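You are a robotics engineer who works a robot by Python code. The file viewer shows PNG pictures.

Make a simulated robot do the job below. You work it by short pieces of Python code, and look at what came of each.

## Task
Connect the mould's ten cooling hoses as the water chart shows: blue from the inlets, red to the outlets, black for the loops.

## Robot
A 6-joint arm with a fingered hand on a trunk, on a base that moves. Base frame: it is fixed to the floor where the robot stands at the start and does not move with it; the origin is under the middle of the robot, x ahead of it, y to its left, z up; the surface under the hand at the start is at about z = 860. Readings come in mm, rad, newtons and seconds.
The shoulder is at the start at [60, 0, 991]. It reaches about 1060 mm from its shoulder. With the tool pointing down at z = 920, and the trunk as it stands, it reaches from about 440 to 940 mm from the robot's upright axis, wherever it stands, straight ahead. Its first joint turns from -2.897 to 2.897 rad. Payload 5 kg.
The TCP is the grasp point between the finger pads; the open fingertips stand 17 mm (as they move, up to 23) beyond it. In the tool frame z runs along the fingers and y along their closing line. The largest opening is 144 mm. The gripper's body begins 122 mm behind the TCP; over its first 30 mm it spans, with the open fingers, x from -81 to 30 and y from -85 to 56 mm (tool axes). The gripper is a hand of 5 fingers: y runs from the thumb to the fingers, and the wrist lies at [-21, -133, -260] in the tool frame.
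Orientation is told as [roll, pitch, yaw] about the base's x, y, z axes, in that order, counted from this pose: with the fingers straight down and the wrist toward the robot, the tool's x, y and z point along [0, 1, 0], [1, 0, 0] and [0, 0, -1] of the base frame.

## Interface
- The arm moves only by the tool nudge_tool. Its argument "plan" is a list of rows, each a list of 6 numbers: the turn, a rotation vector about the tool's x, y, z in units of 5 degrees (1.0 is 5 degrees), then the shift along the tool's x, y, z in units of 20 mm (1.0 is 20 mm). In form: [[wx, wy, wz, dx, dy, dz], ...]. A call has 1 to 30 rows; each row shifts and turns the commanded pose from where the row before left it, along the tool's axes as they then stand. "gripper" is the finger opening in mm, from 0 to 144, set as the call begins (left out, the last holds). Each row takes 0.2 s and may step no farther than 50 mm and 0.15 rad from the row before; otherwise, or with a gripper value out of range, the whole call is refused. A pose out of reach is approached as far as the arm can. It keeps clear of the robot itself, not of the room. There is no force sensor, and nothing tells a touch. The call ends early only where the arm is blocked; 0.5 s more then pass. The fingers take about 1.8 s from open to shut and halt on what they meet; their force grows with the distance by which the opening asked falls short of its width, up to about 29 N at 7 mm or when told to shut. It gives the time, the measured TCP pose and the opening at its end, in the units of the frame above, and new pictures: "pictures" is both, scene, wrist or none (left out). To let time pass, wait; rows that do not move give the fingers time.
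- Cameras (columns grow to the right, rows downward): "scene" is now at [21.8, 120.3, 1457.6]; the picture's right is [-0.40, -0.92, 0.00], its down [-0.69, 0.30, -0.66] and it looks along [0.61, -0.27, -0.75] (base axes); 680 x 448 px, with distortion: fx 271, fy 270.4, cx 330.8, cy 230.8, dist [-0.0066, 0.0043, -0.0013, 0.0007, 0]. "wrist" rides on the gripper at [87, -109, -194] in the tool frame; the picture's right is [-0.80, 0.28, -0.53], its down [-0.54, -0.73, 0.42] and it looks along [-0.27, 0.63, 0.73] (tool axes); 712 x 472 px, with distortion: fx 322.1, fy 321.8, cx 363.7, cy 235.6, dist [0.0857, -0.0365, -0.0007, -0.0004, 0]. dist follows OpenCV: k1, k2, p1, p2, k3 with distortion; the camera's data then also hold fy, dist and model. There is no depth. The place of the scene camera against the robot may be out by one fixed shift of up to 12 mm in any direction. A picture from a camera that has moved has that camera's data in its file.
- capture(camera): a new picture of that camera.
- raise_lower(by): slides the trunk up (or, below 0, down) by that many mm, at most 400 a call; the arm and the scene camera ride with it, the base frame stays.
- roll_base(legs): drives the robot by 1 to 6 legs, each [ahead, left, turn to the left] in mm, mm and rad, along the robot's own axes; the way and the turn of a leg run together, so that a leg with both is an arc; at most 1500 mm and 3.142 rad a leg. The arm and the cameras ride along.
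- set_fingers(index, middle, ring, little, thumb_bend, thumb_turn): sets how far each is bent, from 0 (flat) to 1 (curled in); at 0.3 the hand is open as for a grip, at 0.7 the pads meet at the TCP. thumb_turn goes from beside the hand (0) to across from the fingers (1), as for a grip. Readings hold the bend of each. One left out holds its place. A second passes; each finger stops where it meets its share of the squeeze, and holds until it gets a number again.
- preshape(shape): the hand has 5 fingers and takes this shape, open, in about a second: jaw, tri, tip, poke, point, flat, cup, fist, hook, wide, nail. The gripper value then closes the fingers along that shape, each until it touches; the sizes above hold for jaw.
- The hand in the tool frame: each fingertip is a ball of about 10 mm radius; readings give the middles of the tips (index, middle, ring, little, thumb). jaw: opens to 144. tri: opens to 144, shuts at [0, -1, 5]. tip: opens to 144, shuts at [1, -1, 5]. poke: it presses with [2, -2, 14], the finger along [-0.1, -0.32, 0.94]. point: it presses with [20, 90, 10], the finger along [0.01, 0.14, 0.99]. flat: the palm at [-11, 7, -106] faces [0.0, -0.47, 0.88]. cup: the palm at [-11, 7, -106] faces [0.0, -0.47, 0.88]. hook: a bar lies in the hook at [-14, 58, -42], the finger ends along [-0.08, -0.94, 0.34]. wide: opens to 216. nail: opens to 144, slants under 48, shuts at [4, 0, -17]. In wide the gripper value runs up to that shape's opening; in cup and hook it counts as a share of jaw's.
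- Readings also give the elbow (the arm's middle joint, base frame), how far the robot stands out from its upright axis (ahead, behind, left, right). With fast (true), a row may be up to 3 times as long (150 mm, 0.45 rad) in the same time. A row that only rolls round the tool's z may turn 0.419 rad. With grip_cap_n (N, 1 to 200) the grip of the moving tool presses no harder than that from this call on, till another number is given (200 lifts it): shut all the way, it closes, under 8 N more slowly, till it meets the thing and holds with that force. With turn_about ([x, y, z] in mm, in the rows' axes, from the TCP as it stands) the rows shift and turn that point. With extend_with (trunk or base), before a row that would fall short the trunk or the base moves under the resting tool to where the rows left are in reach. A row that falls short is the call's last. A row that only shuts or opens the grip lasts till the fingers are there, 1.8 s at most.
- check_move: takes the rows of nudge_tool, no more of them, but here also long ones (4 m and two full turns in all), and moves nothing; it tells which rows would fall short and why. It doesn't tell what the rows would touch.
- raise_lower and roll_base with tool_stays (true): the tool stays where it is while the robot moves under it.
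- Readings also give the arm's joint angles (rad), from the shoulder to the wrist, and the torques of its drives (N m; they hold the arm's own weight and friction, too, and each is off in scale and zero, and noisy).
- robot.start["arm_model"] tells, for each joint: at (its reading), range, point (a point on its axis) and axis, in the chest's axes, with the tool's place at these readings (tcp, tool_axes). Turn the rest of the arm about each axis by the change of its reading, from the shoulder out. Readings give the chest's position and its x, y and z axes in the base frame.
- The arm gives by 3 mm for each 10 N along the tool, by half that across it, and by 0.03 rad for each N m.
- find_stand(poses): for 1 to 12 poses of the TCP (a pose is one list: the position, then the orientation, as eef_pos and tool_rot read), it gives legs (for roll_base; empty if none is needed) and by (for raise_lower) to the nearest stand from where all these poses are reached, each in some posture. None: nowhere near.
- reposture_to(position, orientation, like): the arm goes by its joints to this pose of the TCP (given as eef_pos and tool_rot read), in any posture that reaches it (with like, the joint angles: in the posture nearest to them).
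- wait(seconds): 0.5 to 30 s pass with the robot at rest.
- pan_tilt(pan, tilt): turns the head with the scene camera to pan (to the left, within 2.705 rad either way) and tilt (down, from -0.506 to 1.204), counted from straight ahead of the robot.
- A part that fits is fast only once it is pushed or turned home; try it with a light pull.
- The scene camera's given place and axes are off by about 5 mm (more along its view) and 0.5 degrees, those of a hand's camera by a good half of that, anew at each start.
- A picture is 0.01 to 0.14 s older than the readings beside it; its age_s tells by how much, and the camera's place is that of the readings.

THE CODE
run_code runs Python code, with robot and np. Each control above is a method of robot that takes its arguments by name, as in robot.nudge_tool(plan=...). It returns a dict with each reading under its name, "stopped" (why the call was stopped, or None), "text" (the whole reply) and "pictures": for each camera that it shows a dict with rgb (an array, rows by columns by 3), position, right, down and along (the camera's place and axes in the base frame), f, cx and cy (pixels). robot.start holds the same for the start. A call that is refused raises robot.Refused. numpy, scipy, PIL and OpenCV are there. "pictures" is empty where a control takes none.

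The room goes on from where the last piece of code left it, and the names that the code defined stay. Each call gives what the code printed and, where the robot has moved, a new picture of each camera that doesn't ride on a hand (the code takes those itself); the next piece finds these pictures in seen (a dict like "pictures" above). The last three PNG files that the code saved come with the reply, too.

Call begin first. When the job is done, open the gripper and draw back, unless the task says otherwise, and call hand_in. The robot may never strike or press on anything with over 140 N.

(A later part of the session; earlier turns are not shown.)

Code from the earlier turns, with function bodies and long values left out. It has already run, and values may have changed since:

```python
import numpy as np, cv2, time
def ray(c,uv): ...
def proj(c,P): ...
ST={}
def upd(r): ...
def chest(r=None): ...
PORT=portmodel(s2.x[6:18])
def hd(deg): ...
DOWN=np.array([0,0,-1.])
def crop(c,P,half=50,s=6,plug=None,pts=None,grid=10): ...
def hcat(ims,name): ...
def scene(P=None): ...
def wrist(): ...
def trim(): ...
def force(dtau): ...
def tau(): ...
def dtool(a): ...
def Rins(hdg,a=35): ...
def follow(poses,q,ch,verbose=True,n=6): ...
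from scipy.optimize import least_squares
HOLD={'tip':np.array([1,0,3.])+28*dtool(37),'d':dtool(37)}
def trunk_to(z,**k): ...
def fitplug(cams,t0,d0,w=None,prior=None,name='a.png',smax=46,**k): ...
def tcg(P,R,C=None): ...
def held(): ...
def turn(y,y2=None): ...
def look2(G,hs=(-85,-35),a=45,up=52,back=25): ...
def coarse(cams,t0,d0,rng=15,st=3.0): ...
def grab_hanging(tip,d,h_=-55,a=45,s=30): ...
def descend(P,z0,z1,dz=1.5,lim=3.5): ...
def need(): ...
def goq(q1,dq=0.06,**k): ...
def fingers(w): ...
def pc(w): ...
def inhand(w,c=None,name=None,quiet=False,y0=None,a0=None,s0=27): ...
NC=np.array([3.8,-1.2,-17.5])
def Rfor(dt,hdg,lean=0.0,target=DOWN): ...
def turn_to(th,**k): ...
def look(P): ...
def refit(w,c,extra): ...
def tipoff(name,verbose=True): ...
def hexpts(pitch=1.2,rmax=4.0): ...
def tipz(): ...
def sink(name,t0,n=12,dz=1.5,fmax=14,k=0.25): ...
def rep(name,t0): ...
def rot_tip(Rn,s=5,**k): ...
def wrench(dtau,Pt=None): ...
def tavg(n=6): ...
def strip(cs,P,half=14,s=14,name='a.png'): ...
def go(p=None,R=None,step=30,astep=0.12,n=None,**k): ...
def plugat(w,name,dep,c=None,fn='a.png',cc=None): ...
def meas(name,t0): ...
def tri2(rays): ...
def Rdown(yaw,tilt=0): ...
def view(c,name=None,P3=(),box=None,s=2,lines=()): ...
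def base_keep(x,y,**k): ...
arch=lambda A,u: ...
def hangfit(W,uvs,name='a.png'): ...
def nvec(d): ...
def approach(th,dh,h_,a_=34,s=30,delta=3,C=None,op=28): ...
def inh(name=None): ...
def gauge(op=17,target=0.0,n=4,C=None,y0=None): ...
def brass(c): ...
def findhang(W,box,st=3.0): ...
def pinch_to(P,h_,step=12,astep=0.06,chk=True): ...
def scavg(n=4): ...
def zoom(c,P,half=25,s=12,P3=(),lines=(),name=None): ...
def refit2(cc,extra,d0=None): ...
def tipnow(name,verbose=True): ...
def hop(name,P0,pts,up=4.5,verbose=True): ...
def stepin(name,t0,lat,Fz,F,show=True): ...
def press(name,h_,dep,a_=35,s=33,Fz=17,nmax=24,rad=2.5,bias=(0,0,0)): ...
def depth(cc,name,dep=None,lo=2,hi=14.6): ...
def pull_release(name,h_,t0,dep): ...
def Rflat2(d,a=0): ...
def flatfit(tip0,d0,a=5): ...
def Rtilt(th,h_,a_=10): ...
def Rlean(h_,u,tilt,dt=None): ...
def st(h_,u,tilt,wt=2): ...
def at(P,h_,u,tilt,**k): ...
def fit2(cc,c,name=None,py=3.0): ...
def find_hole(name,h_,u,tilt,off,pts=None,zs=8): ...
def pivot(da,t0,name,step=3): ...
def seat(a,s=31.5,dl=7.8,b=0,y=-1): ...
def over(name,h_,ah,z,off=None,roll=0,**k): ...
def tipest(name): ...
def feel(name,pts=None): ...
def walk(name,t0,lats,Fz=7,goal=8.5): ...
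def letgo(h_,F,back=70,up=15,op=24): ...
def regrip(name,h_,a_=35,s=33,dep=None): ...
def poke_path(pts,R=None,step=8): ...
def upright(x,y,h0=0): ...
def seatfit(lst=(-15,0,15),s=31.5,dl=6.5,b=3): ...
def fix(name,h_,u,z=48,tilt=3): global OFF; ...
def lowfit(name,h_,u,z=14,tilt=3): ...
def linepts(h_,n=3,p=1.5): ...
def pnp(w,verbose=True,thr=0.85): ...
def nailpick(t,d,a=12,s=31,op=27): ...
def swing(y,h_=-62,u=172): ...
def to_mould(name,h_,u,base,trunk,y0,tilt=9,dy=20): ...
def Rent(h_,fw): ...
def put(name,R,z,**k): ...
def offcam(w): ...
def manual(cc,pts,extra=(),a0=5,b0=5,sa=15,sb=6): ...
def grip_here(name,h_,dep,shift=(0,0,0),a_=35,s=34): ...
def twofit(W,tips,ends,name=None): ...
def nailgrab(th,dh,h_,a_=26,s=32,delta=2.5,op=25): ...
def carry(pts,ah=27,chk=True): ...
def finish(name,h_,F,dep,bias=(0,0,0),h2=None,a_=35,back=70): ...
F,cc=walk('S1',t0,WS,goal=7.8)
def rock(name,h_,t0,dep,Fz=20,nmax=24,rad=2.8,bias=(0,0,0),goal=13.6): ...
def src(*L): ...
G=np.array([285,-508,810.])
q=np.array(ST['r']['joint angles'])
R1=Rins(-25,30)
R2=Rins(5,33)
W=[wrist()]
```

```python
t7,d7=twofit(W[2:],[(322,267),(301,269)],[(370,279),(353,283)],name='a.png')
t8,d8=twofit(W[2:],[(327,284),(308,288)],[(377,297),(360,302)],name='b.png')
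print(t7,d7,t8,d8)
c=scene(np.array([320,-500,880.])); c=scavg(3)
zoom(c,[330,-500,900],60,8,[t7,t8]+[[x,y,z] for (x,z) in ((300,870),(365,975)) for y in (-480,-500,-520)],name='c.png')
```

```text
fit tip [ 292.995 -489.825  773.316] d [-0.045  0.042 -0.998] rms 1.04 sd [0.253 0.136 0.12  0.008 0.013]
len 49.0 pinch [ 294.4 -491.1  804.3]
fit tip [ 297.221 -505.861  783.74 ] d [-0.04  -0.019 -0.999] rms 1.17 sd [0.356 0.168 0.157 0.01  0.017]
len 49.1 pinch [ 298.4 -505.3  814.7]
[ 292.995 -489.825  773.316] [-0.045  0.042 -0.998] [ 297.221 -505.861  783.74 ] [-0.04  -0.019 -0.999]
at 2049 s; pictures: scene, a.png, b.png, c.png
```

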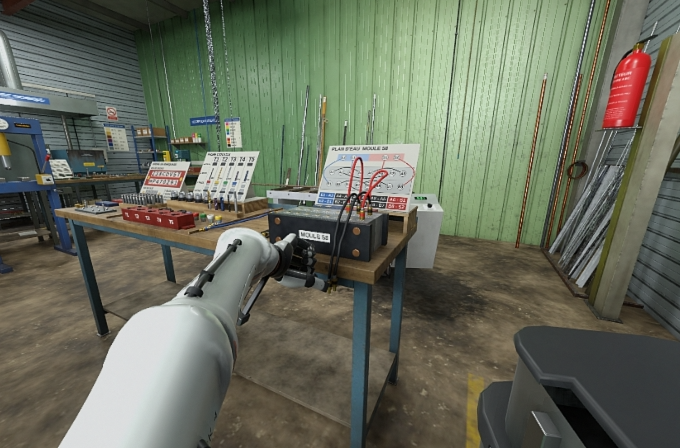

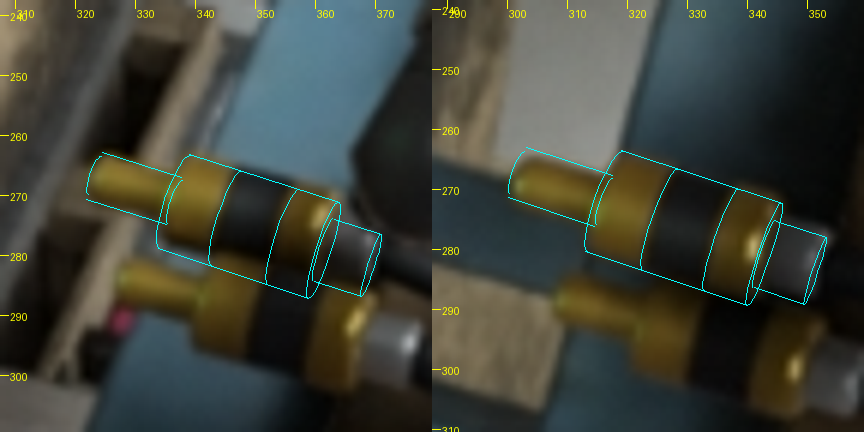

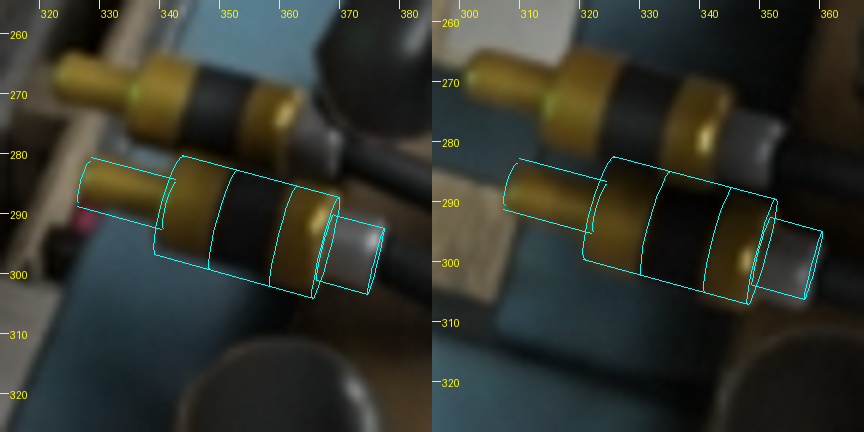

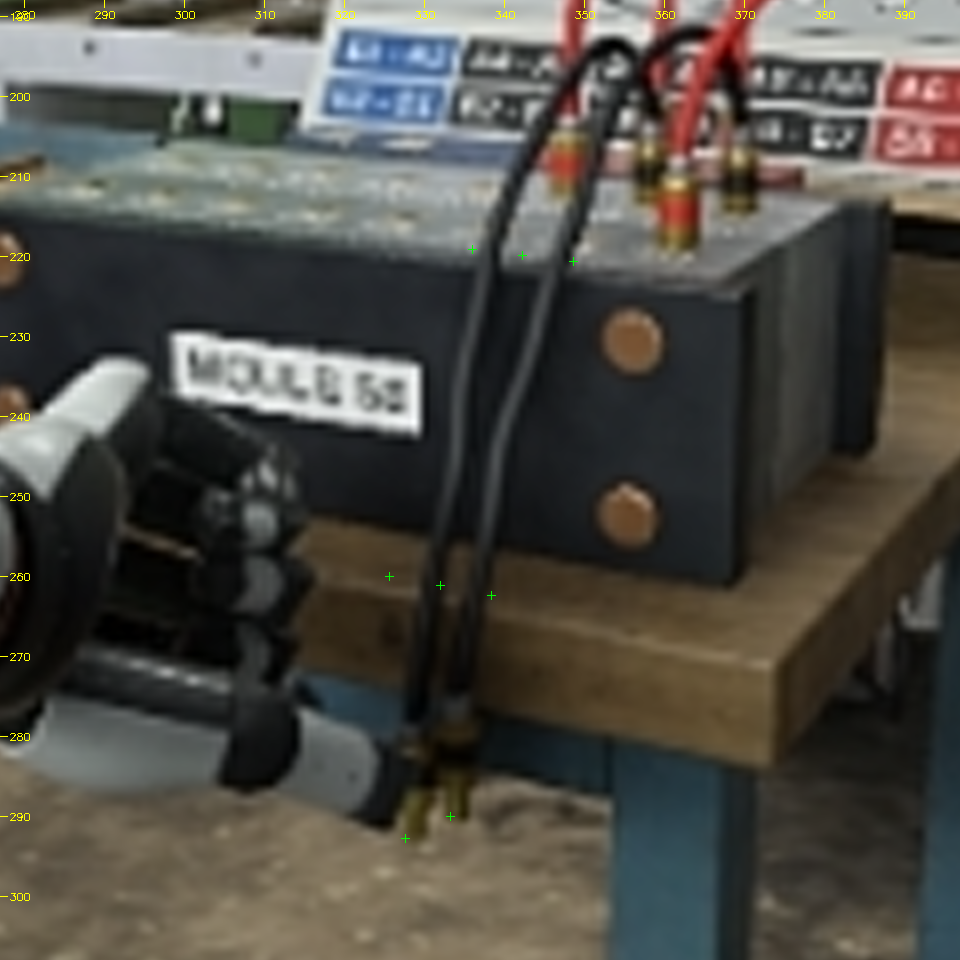

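```python
G2=np.array([305,-503,895.])
go(tcg(G2-hd(-35)*80+[0,-25,10],Rins(-35,30),NC),step=12); W2=[wrist()]
go(tcg(G2-hd(0)*60+[0,-35,10],Rins(0,28),NC),Rins(0,28),step=12,astep=0.05); W2.append(wrist()); print(ST['r']['joint angles'])
L7=[t7,t7-49*d7,[300,-493,865],[312,-490,920]]; L8=[t8,t8-49*d8,[301,-512,865],[312,-512,920]]
hcat([zoom(w,G2+[0,0,-20],90,4,L7+L8) for w in W2],'a.png')
```

```text
[1.77, -0.271, 0.0, 1.799, 0.698, 0.86, -2.524]
at 2054 s; pictures: scene, a.png
```

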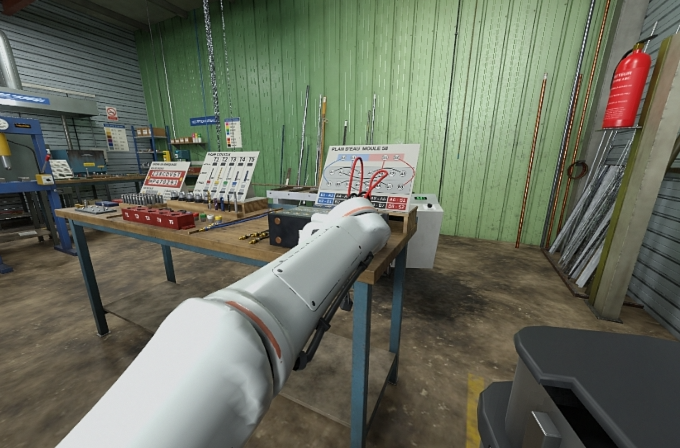

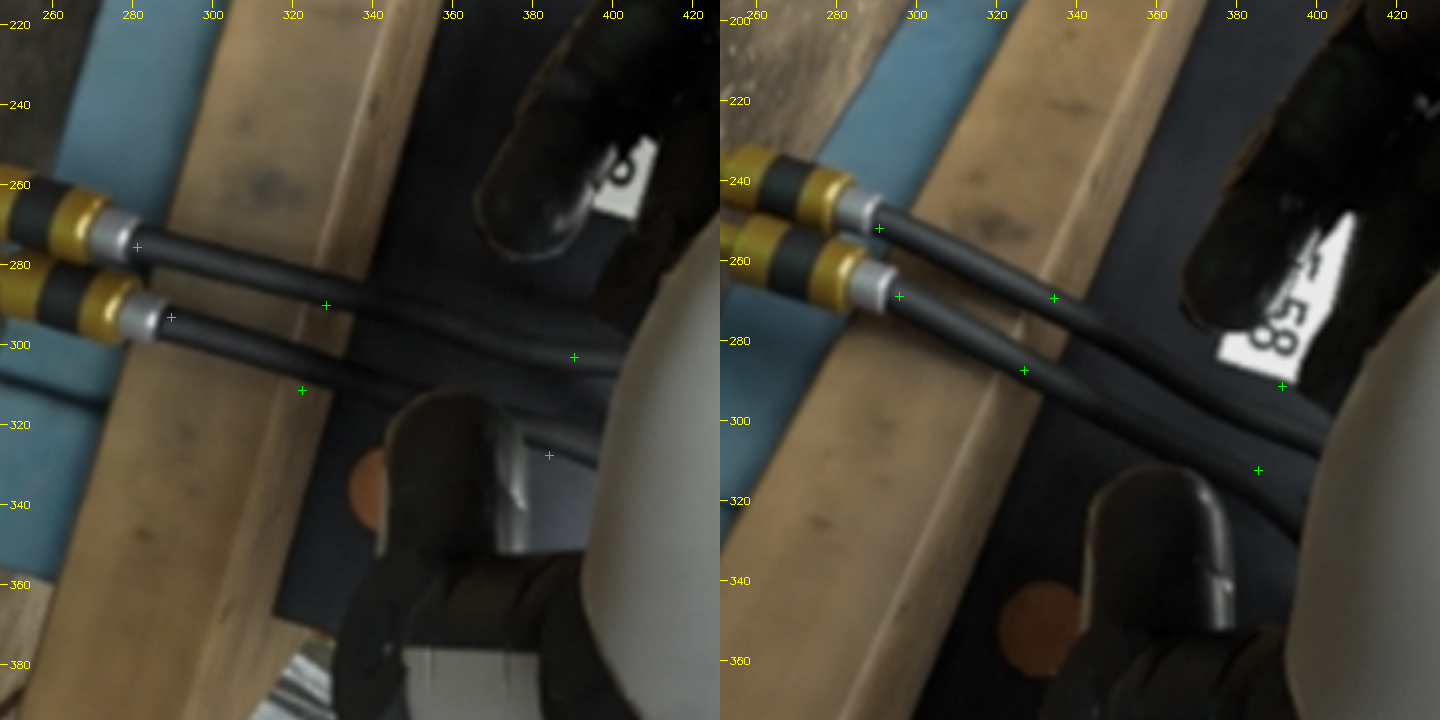

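```python
def hosexy(cams,polys,z,x0):
    def f(x):
        out=[]
        for c,pl in zip(cams,polys):
            uv=proj(c,np.array([x[0],x[1],z])); pl=np.array(pl,float); best=None
            for a_,b_ in zip(pl[:-1],pl[1:]):
                e=b_-a_; t=np.clip((uv-a_)@e/(e@e),0,1); dd=np.linalg.norm(uv-a_-t*e); sd=(e[0]*(uv-a_)[1]-e[1]*(uv-a_)[0])/np.linalg.norm(e)
                if best is None or dd<best[0]: best=(dd,sd)
            out.append(best[1])
        return out
    return least_squares(f,x0).x
for z in (850,870,890,910):
    print(z,hosexy(W2,[[(281,274),(329,287),(360,296),(390,303.5)],[(291,249),(335,269),(365,286),(392,301)]],z,[300,-495]),hosexy(W2,[[(289,294),(325,305),(345,312),(385,325)],[(296,269),(327,287),(360,305),(385,318)]],z,[300,-512]))
```

```text
850 [ 299.386 -490.471] [ 303.944 -506.617]
870 [ 304.793 -490.791] [ 310.411 -508.065]
890 [ 312.097 -491.546] [ 315.658 -509.651]
910 [ 320.201 -491.657] [ 320.865 -510.895]
at 2054 s; pictures: none, as the robot has not moved
```

```python
G2=np.array([350,-500,975.])
go(tcg([255,-540,985],Rins(0,28),NC),step=12)
go(tcg(G2-hd(0)*65+[0,-35,25],Rins(0,30),NC),Rins(0,30),step=12,astep=0.05); W2=[wrist()]
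go(tcg(G2-hd(-40)*80+[0,-25,30],Rins(-40,32),NC),Rins(-40,32),step=12,astep=0.05); W2.append(wrist()); print(ST['r']['joint angles'])
L7=[[320,-491.7,910],[362,-486,975]]; L8=[[321,-511,910],[362,-515,975]]
hcat([zoom(w,G2+[0,0,-20],90,4,L7+L8) for w in W2],'a.png')
```

```text
[1.253, 0.084, 0.0, 1.15, -0.956, 1.121, -0.831]
at 2060 s; pictures: scene, a.png
```

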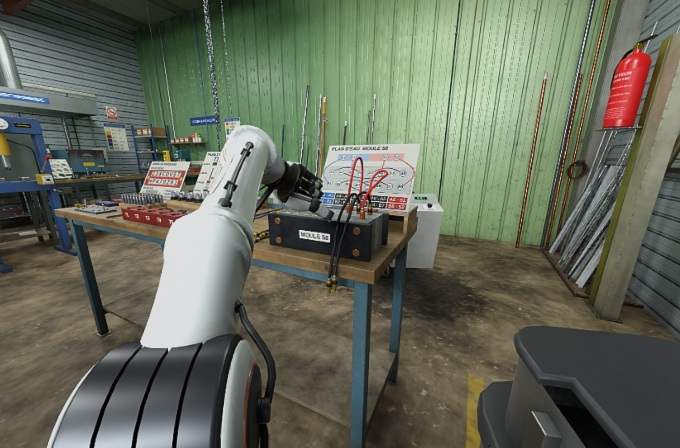

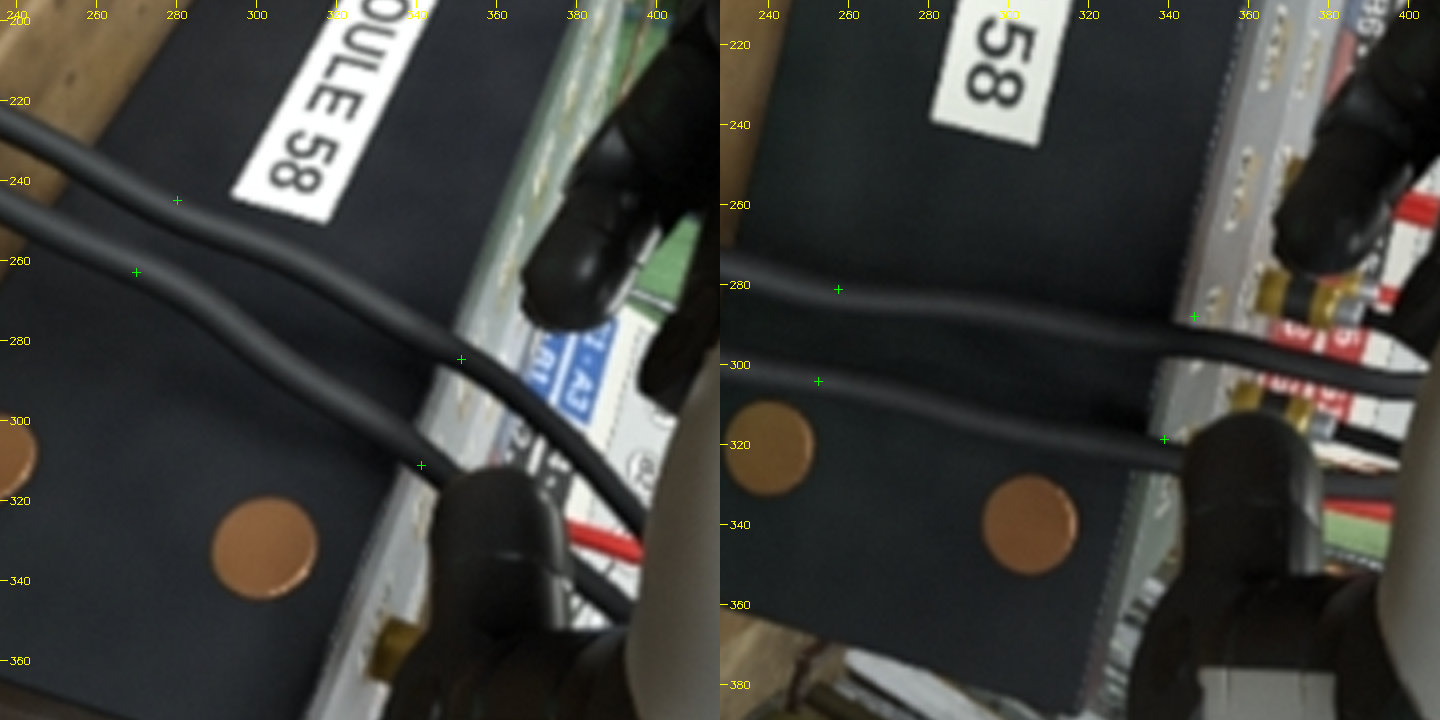

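```python
for z in (900,920,940,960,975):
    print(z,hosexy(W2,[[(236,223),(280,246),(305,258),(345,281),(365,293),(396,325)],[(228,277),(258,282),(300,287),(345,294),(400,305)]],z,[330,-490]),hosexy(W2,[[(236,244),(270,262),(290,274),(320,294),(345,313)],[(228,301),(253,304),(300,314),(340,322)]],z,[330,-515]))
print(np.array(ST['r']['fingertips']))
```

```text
900 [ 316.221 -492.407] [ 315.185 -510.779]
920 [ 325.144 -491.711] [ 325.008 -511.225]
940 [ 335.274 -490.64 ] [ 335.235 -512.848]
960 [ 345.88  -490.402] [ 346.923 -514.617]
975 [ 353.981 -490.236] [ 357.001 -516.215]
[[  3.3  25.3 -15.7]
 [-12.   -5.2 -66.5]
 [-35.2 -10.2 -78.6]
 [-50.9 -12.1 -87.4]
 [  3.  -26.3 -17.7]]
at 2060 s; pictures: none, as the robot has not moved
```

```python
R=Rins(0,30); TH=np.array([3,-26.3,-17.7])
def tgo(p,**k): go(np.array(p,float)-R@TH,R,**{'step':6,**k})
go(np.array([305,-502.5,980])-R@TH,R,step=12,astep=0.05); trim()
tgo([335,-502.5,964]); t0=tau(); w=wrist(); i0=zoom(w,[345,-502,958],60,4)
tgo([348,-502.5,957],step=3); print(force(tau()-t0)); w=wrist(); i1=zoom(w,[345,-502,958],60,4)
tgo([348,-492,955],step=4); w=wrist(); i2=zoom(w,[345,-492,958],60,4)
hcat([i0,i1,i2],'a.png')
```

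```text
trim [-0.784 -0.939  0.653] [-0.004  0.    -0.002]
[-8.907 -2.056  4.643]
at 2069 s; pictures: scene, a.png
```

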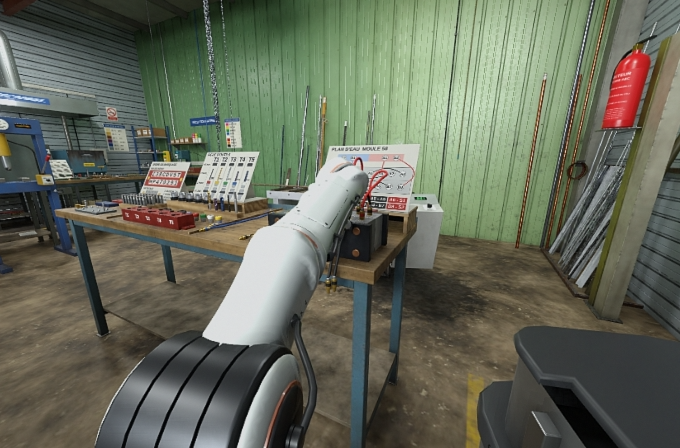

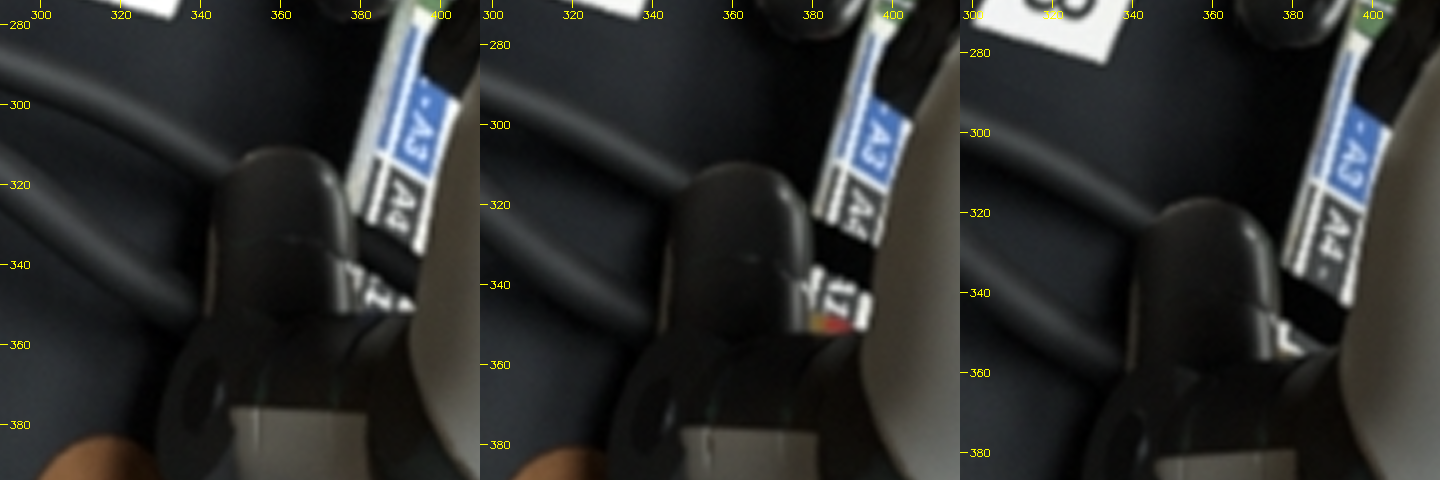

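```python
print(force(tau()-t0),ST['e'],np.array(ST['r']['fingertips'])[[0,4]])
tgo([341,-492,955],step=4); print(force(tau()-t0),ST['e']); w=wrist(); i0=zoom(w,[345,-492,958],80,4)
print(w['p']+w['R']@w['tips'][4],w['p']+w['R']@w['tips'][0])
c=scavg(3); hcat([i0,zoom(c,[320,-500,870],40,8)],'a.png')
```

```text
[-13.559  -7.297   6.149] [-4.229 -2.1    5.752] [[  3.3  25.3 -15.7]
 [  3.  -29.7 -17.6]]
[-6.952 -3.186  4.259] [ 0.471 -0.3    1.952]
[ 342.633 -494.596  957.545] [ 343.361 -441.701  955.601]
at 2072 s; pictures: scene, a.png
```

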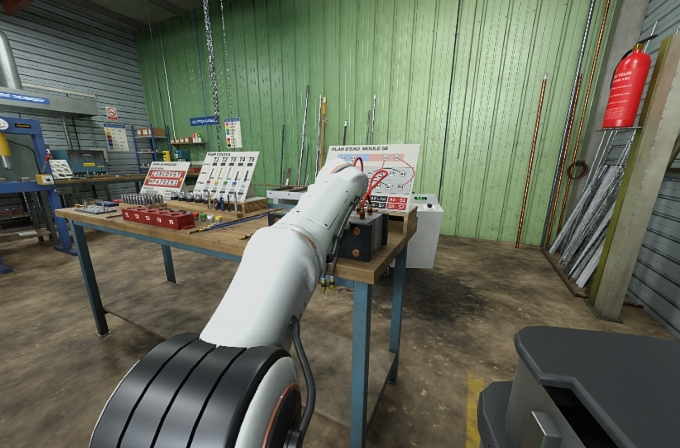

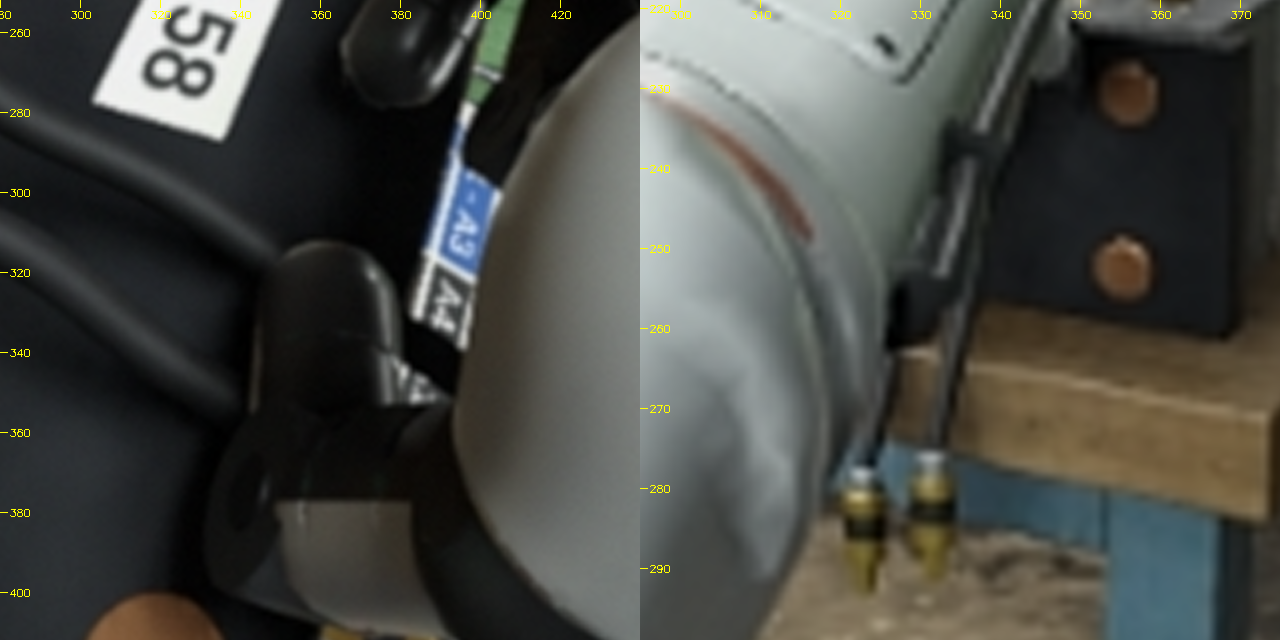

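```python
tgo([338,-492,945],step=4); tgo([332,-489,920],step=5); print(force(tau()-t0),ST['e']); tgo([325,-484,897],step=5); w=wrist(); i0=zoom(w,[325,-484,897],80,3)
tgo([324,-445,895],step=5); w=wrist(); i1=zoom(w,[325,-445,897],80,3); print(force(tau()-t0),ST['e'])
tgo([312,-452,900],step=5); tgo([270,-470,920],step=10); w=wrist(); i2=zoom(w,[305,-480,860],80,3)
hcat([i0,i1,i2],'a.png')
go(tcg(np.array([235,-535,835.]),Rins(3,33),NC),Rins(3,33),step=12,astep=0.05); W=[wrist()]; view(W[0],'b.png',s=1.5)
```

```text
[-4.635 -1.701  3.908] [-0.229 -0.2    1.552]
[-2.912 -3.972  4.199] [ 0.171 -1.3   -0.448]
at 2086 s; pictures: scene, a.png, b.png
```

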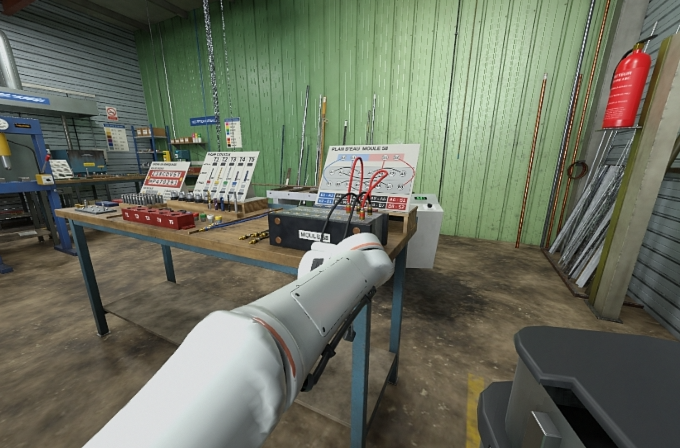

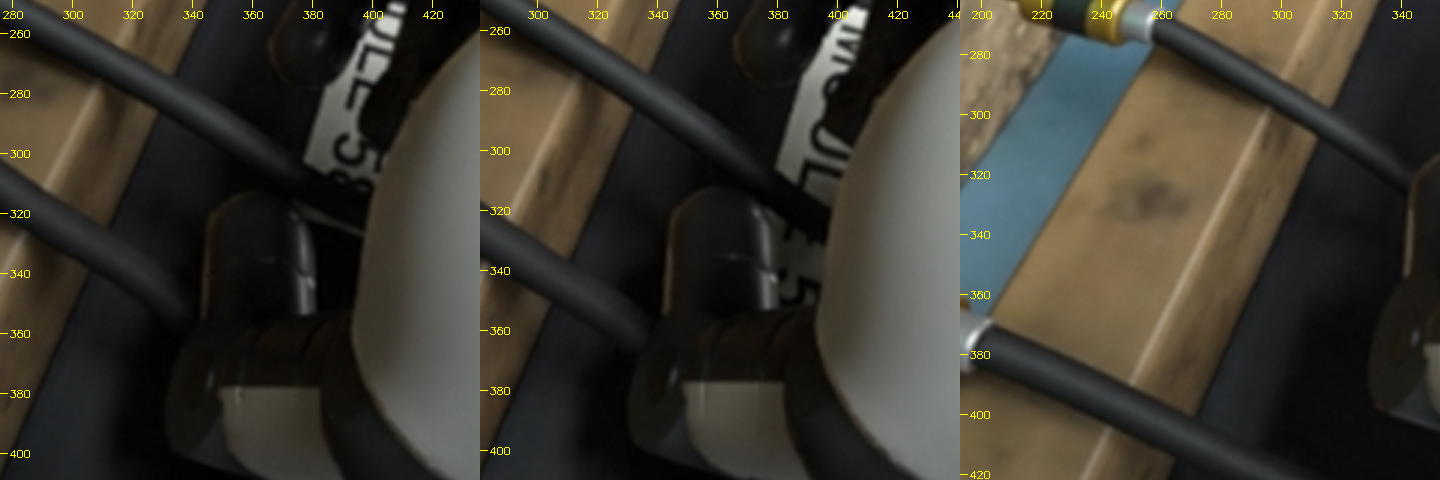

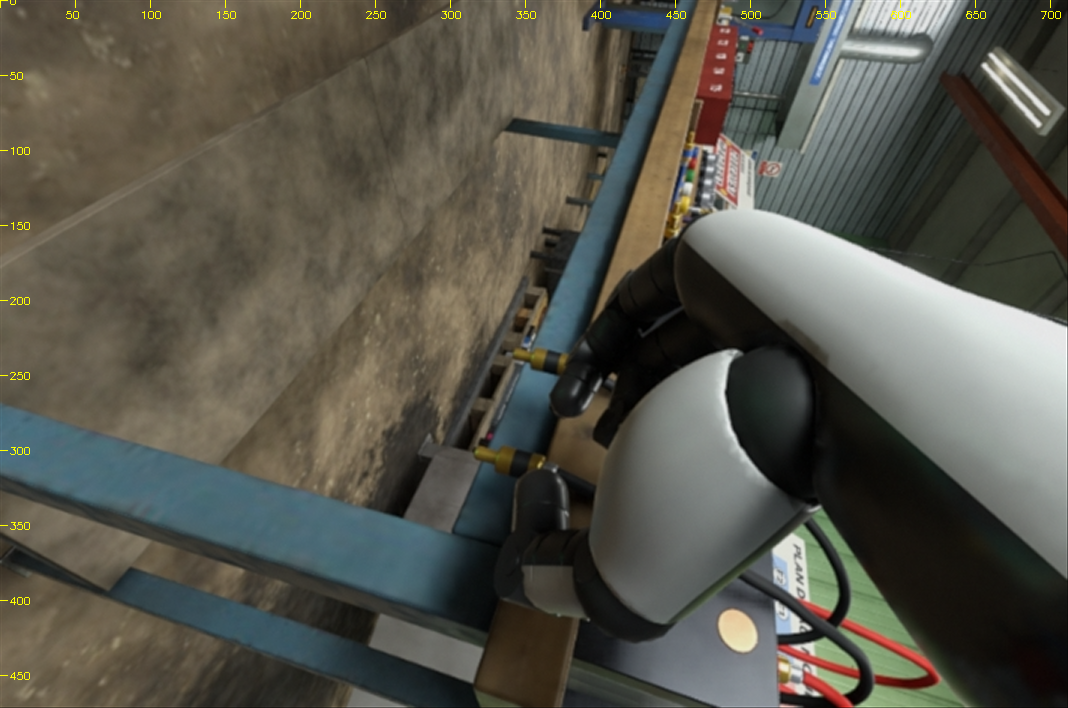

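```python
go(tcg(G-hd(-35)*75+[0,-20,30],Rins(-35,30),NC),Rins(-35,30),step=12,astep=0.05); W.append(wrist())
t,s_=findhang(W,(285,310,-525,-485,770,800)); print(t,s_)
t8,d8=fitplug(W,t,DOWN,prior=lambda t,d:(d-DOWN)/0.1); print('pinch',t8-32*d8)
t,s_=findhang(W,(285,310,-450,-390,765,810)); print(t,s_)
t7,d7=fitplug(W,t,DOWN,prior=lambda t,d:(d-DOWN)/0.1,name='b.png')
```

```text
[ 294. -516.  782.] [2.954 2.033]
fit tip [ 294.797 -515.281  783.159] d [-0.011 -0.01  -1.   ] rms 0.95 sd [0.334 0.149 0.136 0.01  0.016]
pinch [ 295.143 -514.973  815.156]
[ 292.5 -436.5  778.5] [2.797 2.64 ]
fit tip [ 291.683 -436.588  779.652] d [-0.013 -0.007 -1.   ] rms 0.91 sd [0.247 0.131 0.111 0.007 0.013]
at 2089 s; pictures: scene, a.png, b.png
```

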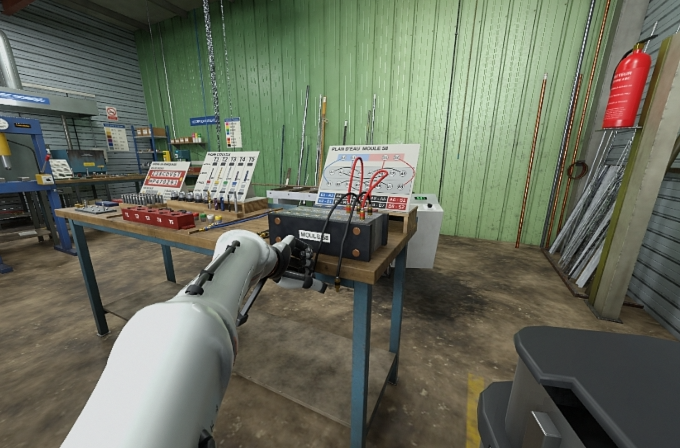

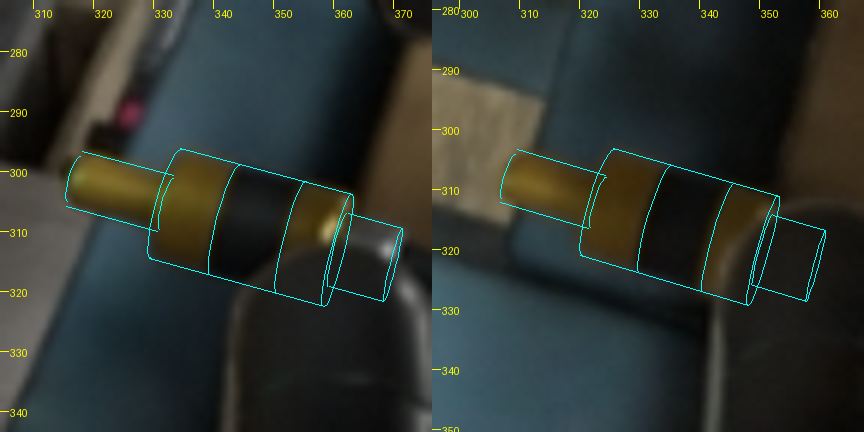

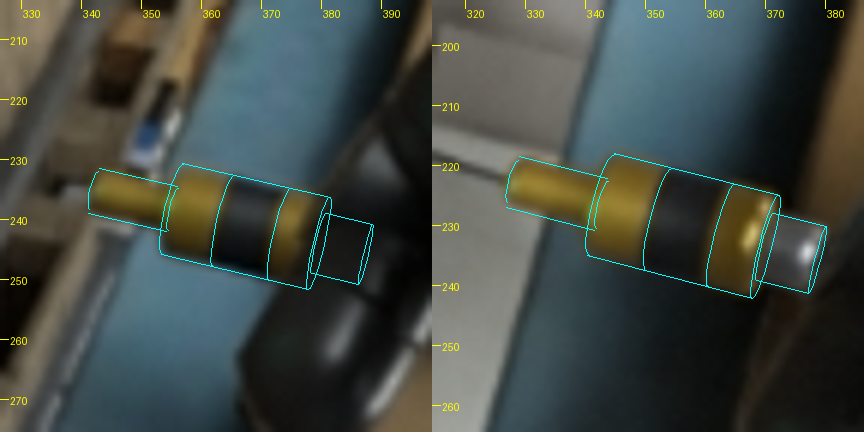

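```python
go(tcg(t8-32*d8-hd(2)*60,Rins(2,26),NC),Rins(2,26),step=12,astep=0.05)
im=nailgrab(t8,d8,2); print(ST['e'],held(),ST['r']['joint angles'])
```

```text
trim [ 1.362  0.813 -0.398] [-0.    -0.005  0.001]
before: delta 2.7 y -2.3 tips [  3.2  22.5 -16.    3.3 -23.7 -17.7]
in hand: tip [30.508 -2.614 -3.805] a 27.1 b -2.9 s 30.0 off [-0.017  0.108  0.045] lean [-0.5  3.4]
[-1.14   1.896 -1.723] 29.4 [1.733, -0.129, 0.0, 1.897, 1.018, 0.707, -2.845]
at 2098 s; pictures: scene, a.png
```

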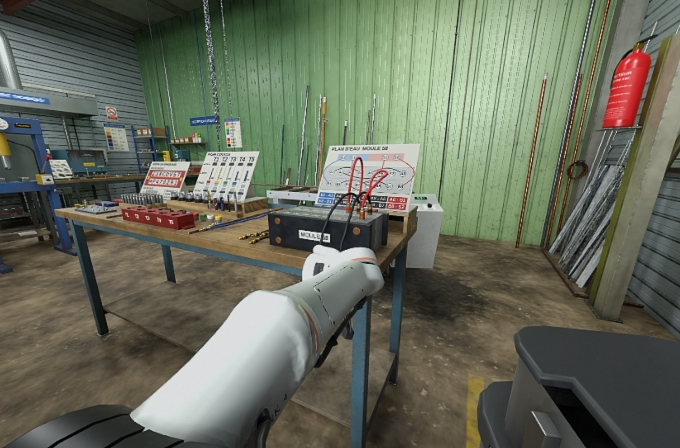

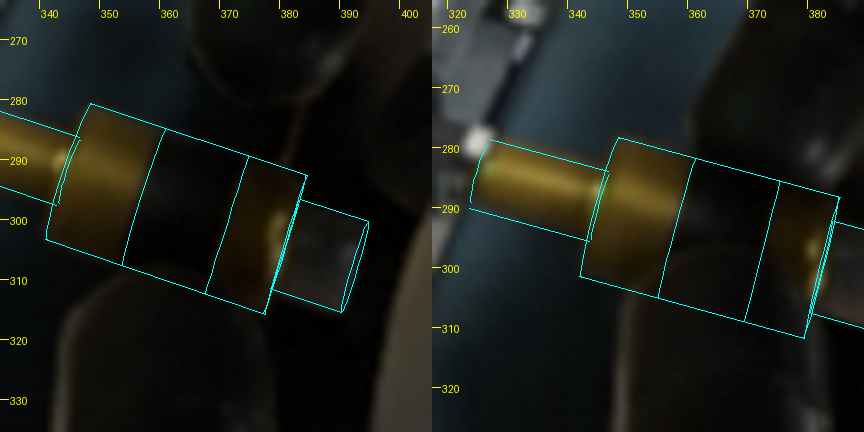

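```python
q=np.array(ST['r']['joint angles'])
def poses(pts,ah=27): return [(tcg(P,Rfor(dtool(ah),h_),NC),Rfor(dtool(ah),h_)) for P,h_ in pts]
pts=[([284,-515,830],0),([280,-515,900],-3),([285,-512,970],-15),([310,-505,1030],-30)]
follow(poses(pts),q,chest())
im=carry(pts); c=scene(np.array([420,-490,1030.])); c=scavg(2)
hcat([im,zoom(c,[420,-490,1030],72,3)],'a.png')
```

```text
[ 301. -514.  825.] [ 1.72 -0.17  1.89  0.96  0.68 -2.73] sv 0.33 lim 0.18 err 0.000 elbow [-328. -704.  988.] wr [  79. -647.  963.]
[ 297. -515.  895.] [ 1.69 -0.19  1.74  0.67  0.7  -2.4 ] sv 0.33 lim 0.33 err 0.000 elbow [-335. -706.  988.] wr [  69. -636. 1033.]
[ 302. -515.  965.] [ 1.55 -0.16  1.54  0.06  0.66 -1.69] sv 0.30 lim 0.72 err 0.000 elbow [-325. -706.  988.] wr [  53. -587. 1103.]
[ 326. -513. 1025.] [ 1.4   0.02  1.2  -0.61  0.9  -1.13] sv 0.32 lim 1.07 err 0.000 elbow [-268. -681.  986.] wr [  67. -517. 1163.]
in hand: tip [30.16  -1.419 -4.865] a 33.3 b 3.6 s 28.9 off [ 2.266 -2.044 -3.21 ] lean [-7.1 -0.1]
at 2105 s; pictures: scene, a.png
```

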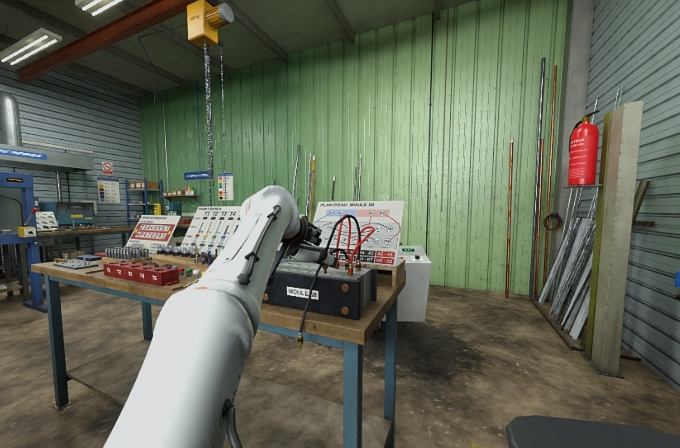

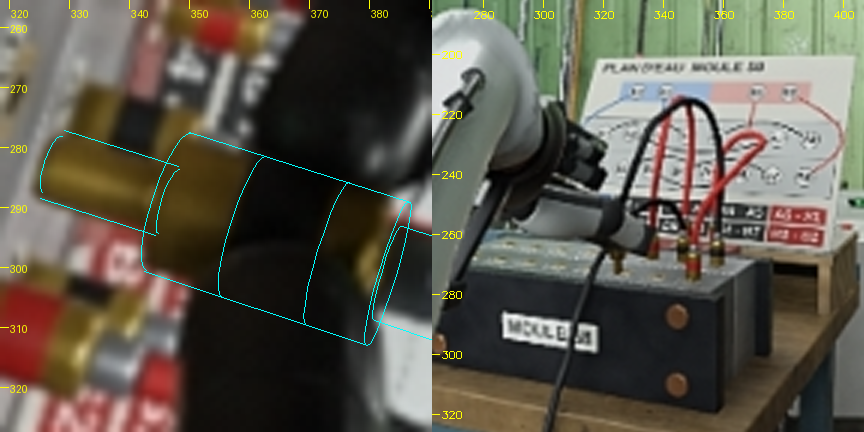

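```python
i0=zoom(c,[450,-500,1060],45,8)
trunk_to(740,tool_stays=True); need()
base_keep(-120,-680,tool_stays=True); need(); print(ST['r']['robot x, y, heading'],ST['r']['joint angles'])
c=scene(np.array([450,-490,1050.])); c=scavg(3)
hcat([i0,zoom(c,[450,-500,1060],60,6)],'a.png')
```

```text
[-117.4, -684.8, 1.856] [1.37, -0.602, 0.0, 1.997, -0.688, 0.723, -0.927]
at 2113 s; pictures: scene, a.png
```

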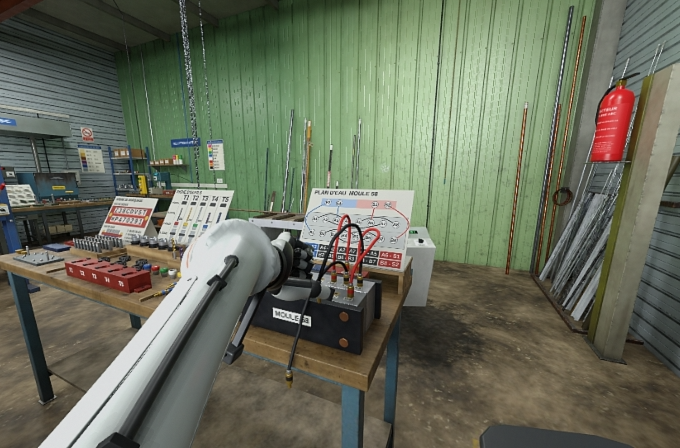

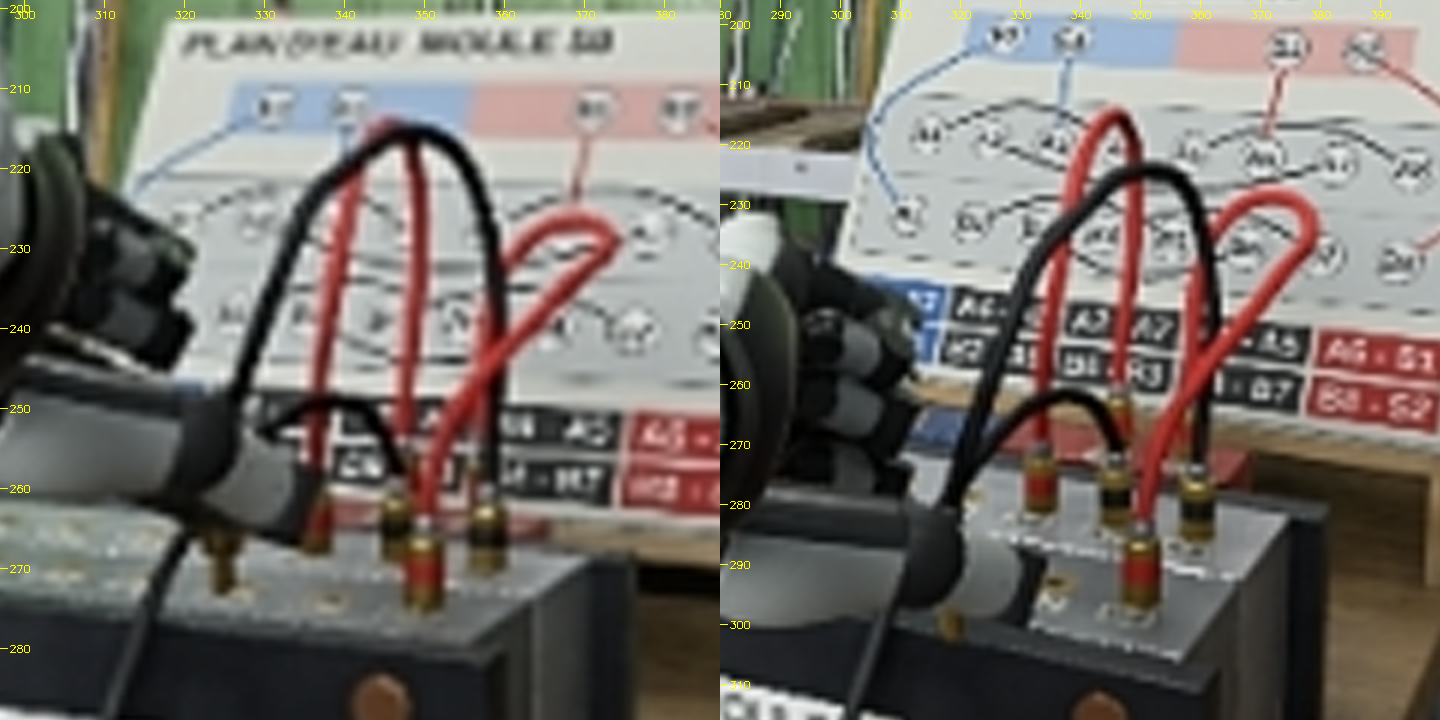

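```python
im=carry([([340,-495,1070],-38),([400,-460,1085],-50),([455,-425,1070],-62),([490,-415,1045],-62)],ah=29); print(ST['r']['joint angles'])
w=wrist(); cc=pnp(w) or w; c=scene(PORT['A5']+[0,0,40]); c=scavg(3)
hcat([im,zoom(c,[470,-470,1060],60,5),zoom(cc,PORT['A5']+[0,0,40],100,3,[PORT['A5']])],'a.png')
```

```text
Traceback (most recent call last):
  File "code243", line 1, in <module>
    im=carry([([340,-495,1070],-38),([400,-460,1085],-50),([455,-425,1070],-62),([490,-415,1045],-62)],ah=29); print(ST['r']['joint angles'])
  File "code215", line 5, in carry
    R=Rfor(dtool(ah),h_); go(tcg(P,R,NC),R,step=12,astep=0.06); need()
                          ~~^^^^^^^^^^^^^^^^^^^^^^^^^^^^^^^^^^
  File "code104", line 10, in go
    if not t.startswith('every row'): raise Short(t)
                                      ^^^^^^^^^^^^^^
Short: would fall short: row 3, 4, 5 (row 3: the arm would meet the robot's body; short by 4.0 mm and 0.017 rad; another posture of the arm reaches the last pose; with extend_with the robot looks for a place from which the rows are in reach)
fingertips at the last pose, as now bent (base frame): [[350.0, -484.0, 1066.0], [300.0, -466.0, 1113.0], [301.0, -469.0, 1138.0], [301.0, -472.0, 1157.0], [330.0, -505.0, 1068.0]]
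at 2113 s; pictures: scene
```

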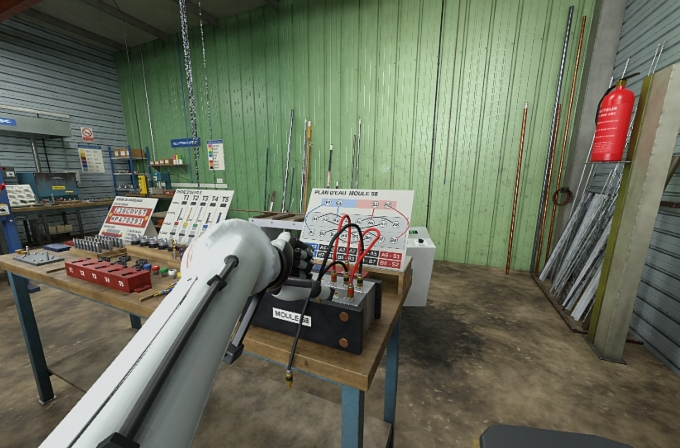

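```python
q=np.array(ST['r']['joint angles'])
pts=[([355,-485,1045],-36),([395,-460,1072],-48),([455,-425,1072],-62),([490,-415,1045],-62)]
follow(poses(pts,29),q,chest())
im=carry(pts,ah=29); print(ST['r']['joint angles'])
w=wrist(); cc=pnp(w) or w; c=scene(PORT['A5']+[0,0,40]); c=scavg(3)
hcat([im,zoom(c,[470,-470,1060],60,5),zoom(cc,PORT['A5']+[0,0,40],100,3,[PORT['A5']])],'a.png')
```

```text
[ 370. -494. 1040.] [ 1.32 -0.41  1.81 -0.88  0.84 -0.75] sv 0.28 lim 0.60 err 0.000 elbow [-226. -679. 1077.] wr [ 116. -474. 1185.]
[ 407. -472. 1067.] [ 1.21 -0.16  1.54 -1.21  1.13 -0.57] sv 0.38 lim 0.80 err 0.000 elbow [-152. -637. 1092.] wr [ 163. -400. 1212.]
[ 464. -440. 1067.] [ 1.17  0.19  1.15 -1.45  1.44 -0.53] sv 0.42 lim 1.08 err 0.000 elbow [ -56. -558. 1077.] wr [ 244. -310. 1212.]
[ 499. -430. 1040.] [ 1.19  0.27  1.1  -1.43  1.39 -0.49] sv 0.41 lim 1.07 err 0.000 elbow [ -32. -543. 1067.] wr [ 279. -300. 1185.]
in hand: tip [30.842 -3.14  -6.145] a 34.8 b 3.4 s 28.5 off [ 3.676 -3.653 -4.9  ] lean [-6.   3.7]
[1.192, 0.267, 0.0, 1.119, -1.433, 1.379, -0.475]
pnp 11 A1 A2 B2 A3 B3 A4 B4 A5 B5 B6 B7 shift [ 1.308 -0.44  -0.85 ] rot [ 0.662  0.084 -1.173] rms 0.12
at 2120 s; pictures: scene, a.png
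```

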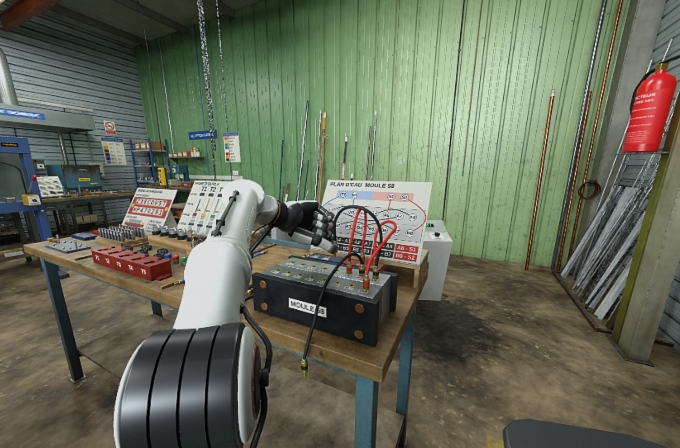

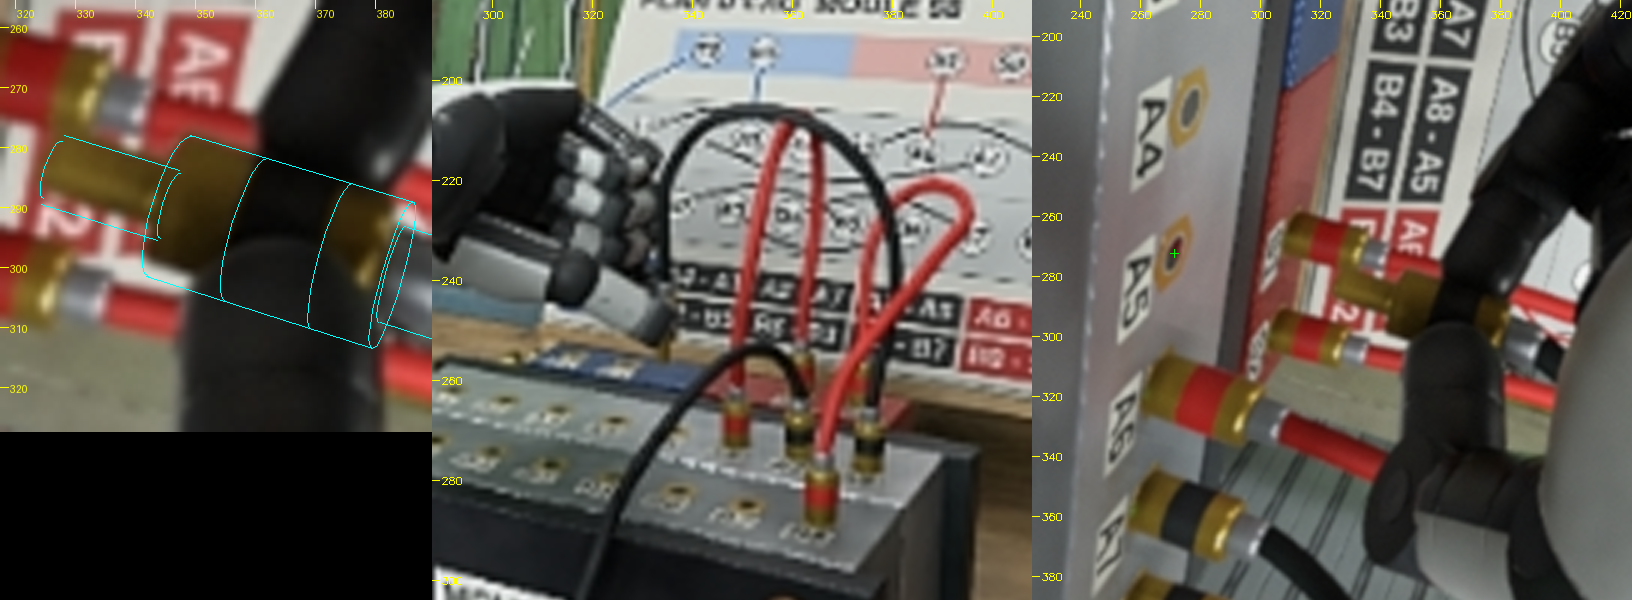

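```python
seat(28,30,0.0,-1,-1)
name='A5'; h_=-62; R=Rfor(dtool(28),h_); put(name,R,16); trim(); w=wrist(); cc=pnp(w) or w
OFF=(cc['p']+cc['R']@HOLD['tip'])-(w['p']+w['R']@HOLD['tip']); print(OFF)
c=scavg(4); i0=crop(cc,cc['p']+cc['R']@(HOLD['tip']-20*HOLD['d']),36,6,(cc['p']+cc['R']@HOLD['tip'],cc['R']@HOLD['d']))
im=fit2(cc,None); t=cc['p']+cc['R']@HOLD['tip']; d=cc['R']@HOLD['d']; print(t-PORT[name])
hcat([i0,im,zoom(c,t-15*d,18,12,[PORT[name],PORT['A4'],PORT['B5'],t,t-14*d,t-49*d])],'a.png')
```

```text
trim [ 0.166  0.442 -2.544] [ 0.002  0.003 -0.   ]
pnp 8 A2 B2 A3 B3 A4 B4 B5 B6 shift [ 0.159 -1.081 -1.567] rot [ 0.59  -0.292  0.265] rms 0.09
[ 0.163 -1.068 -1.562]
in hand: tip [ 35.589 -14.307 -26.501] a 49.7 b 9.4 s 11.4 off [ 24.547 -14.958 -17.552] lean [-18.1  14.4]
[-22.172  14.458  21.834]
at 2122 s; pictures: scene, a.png
```

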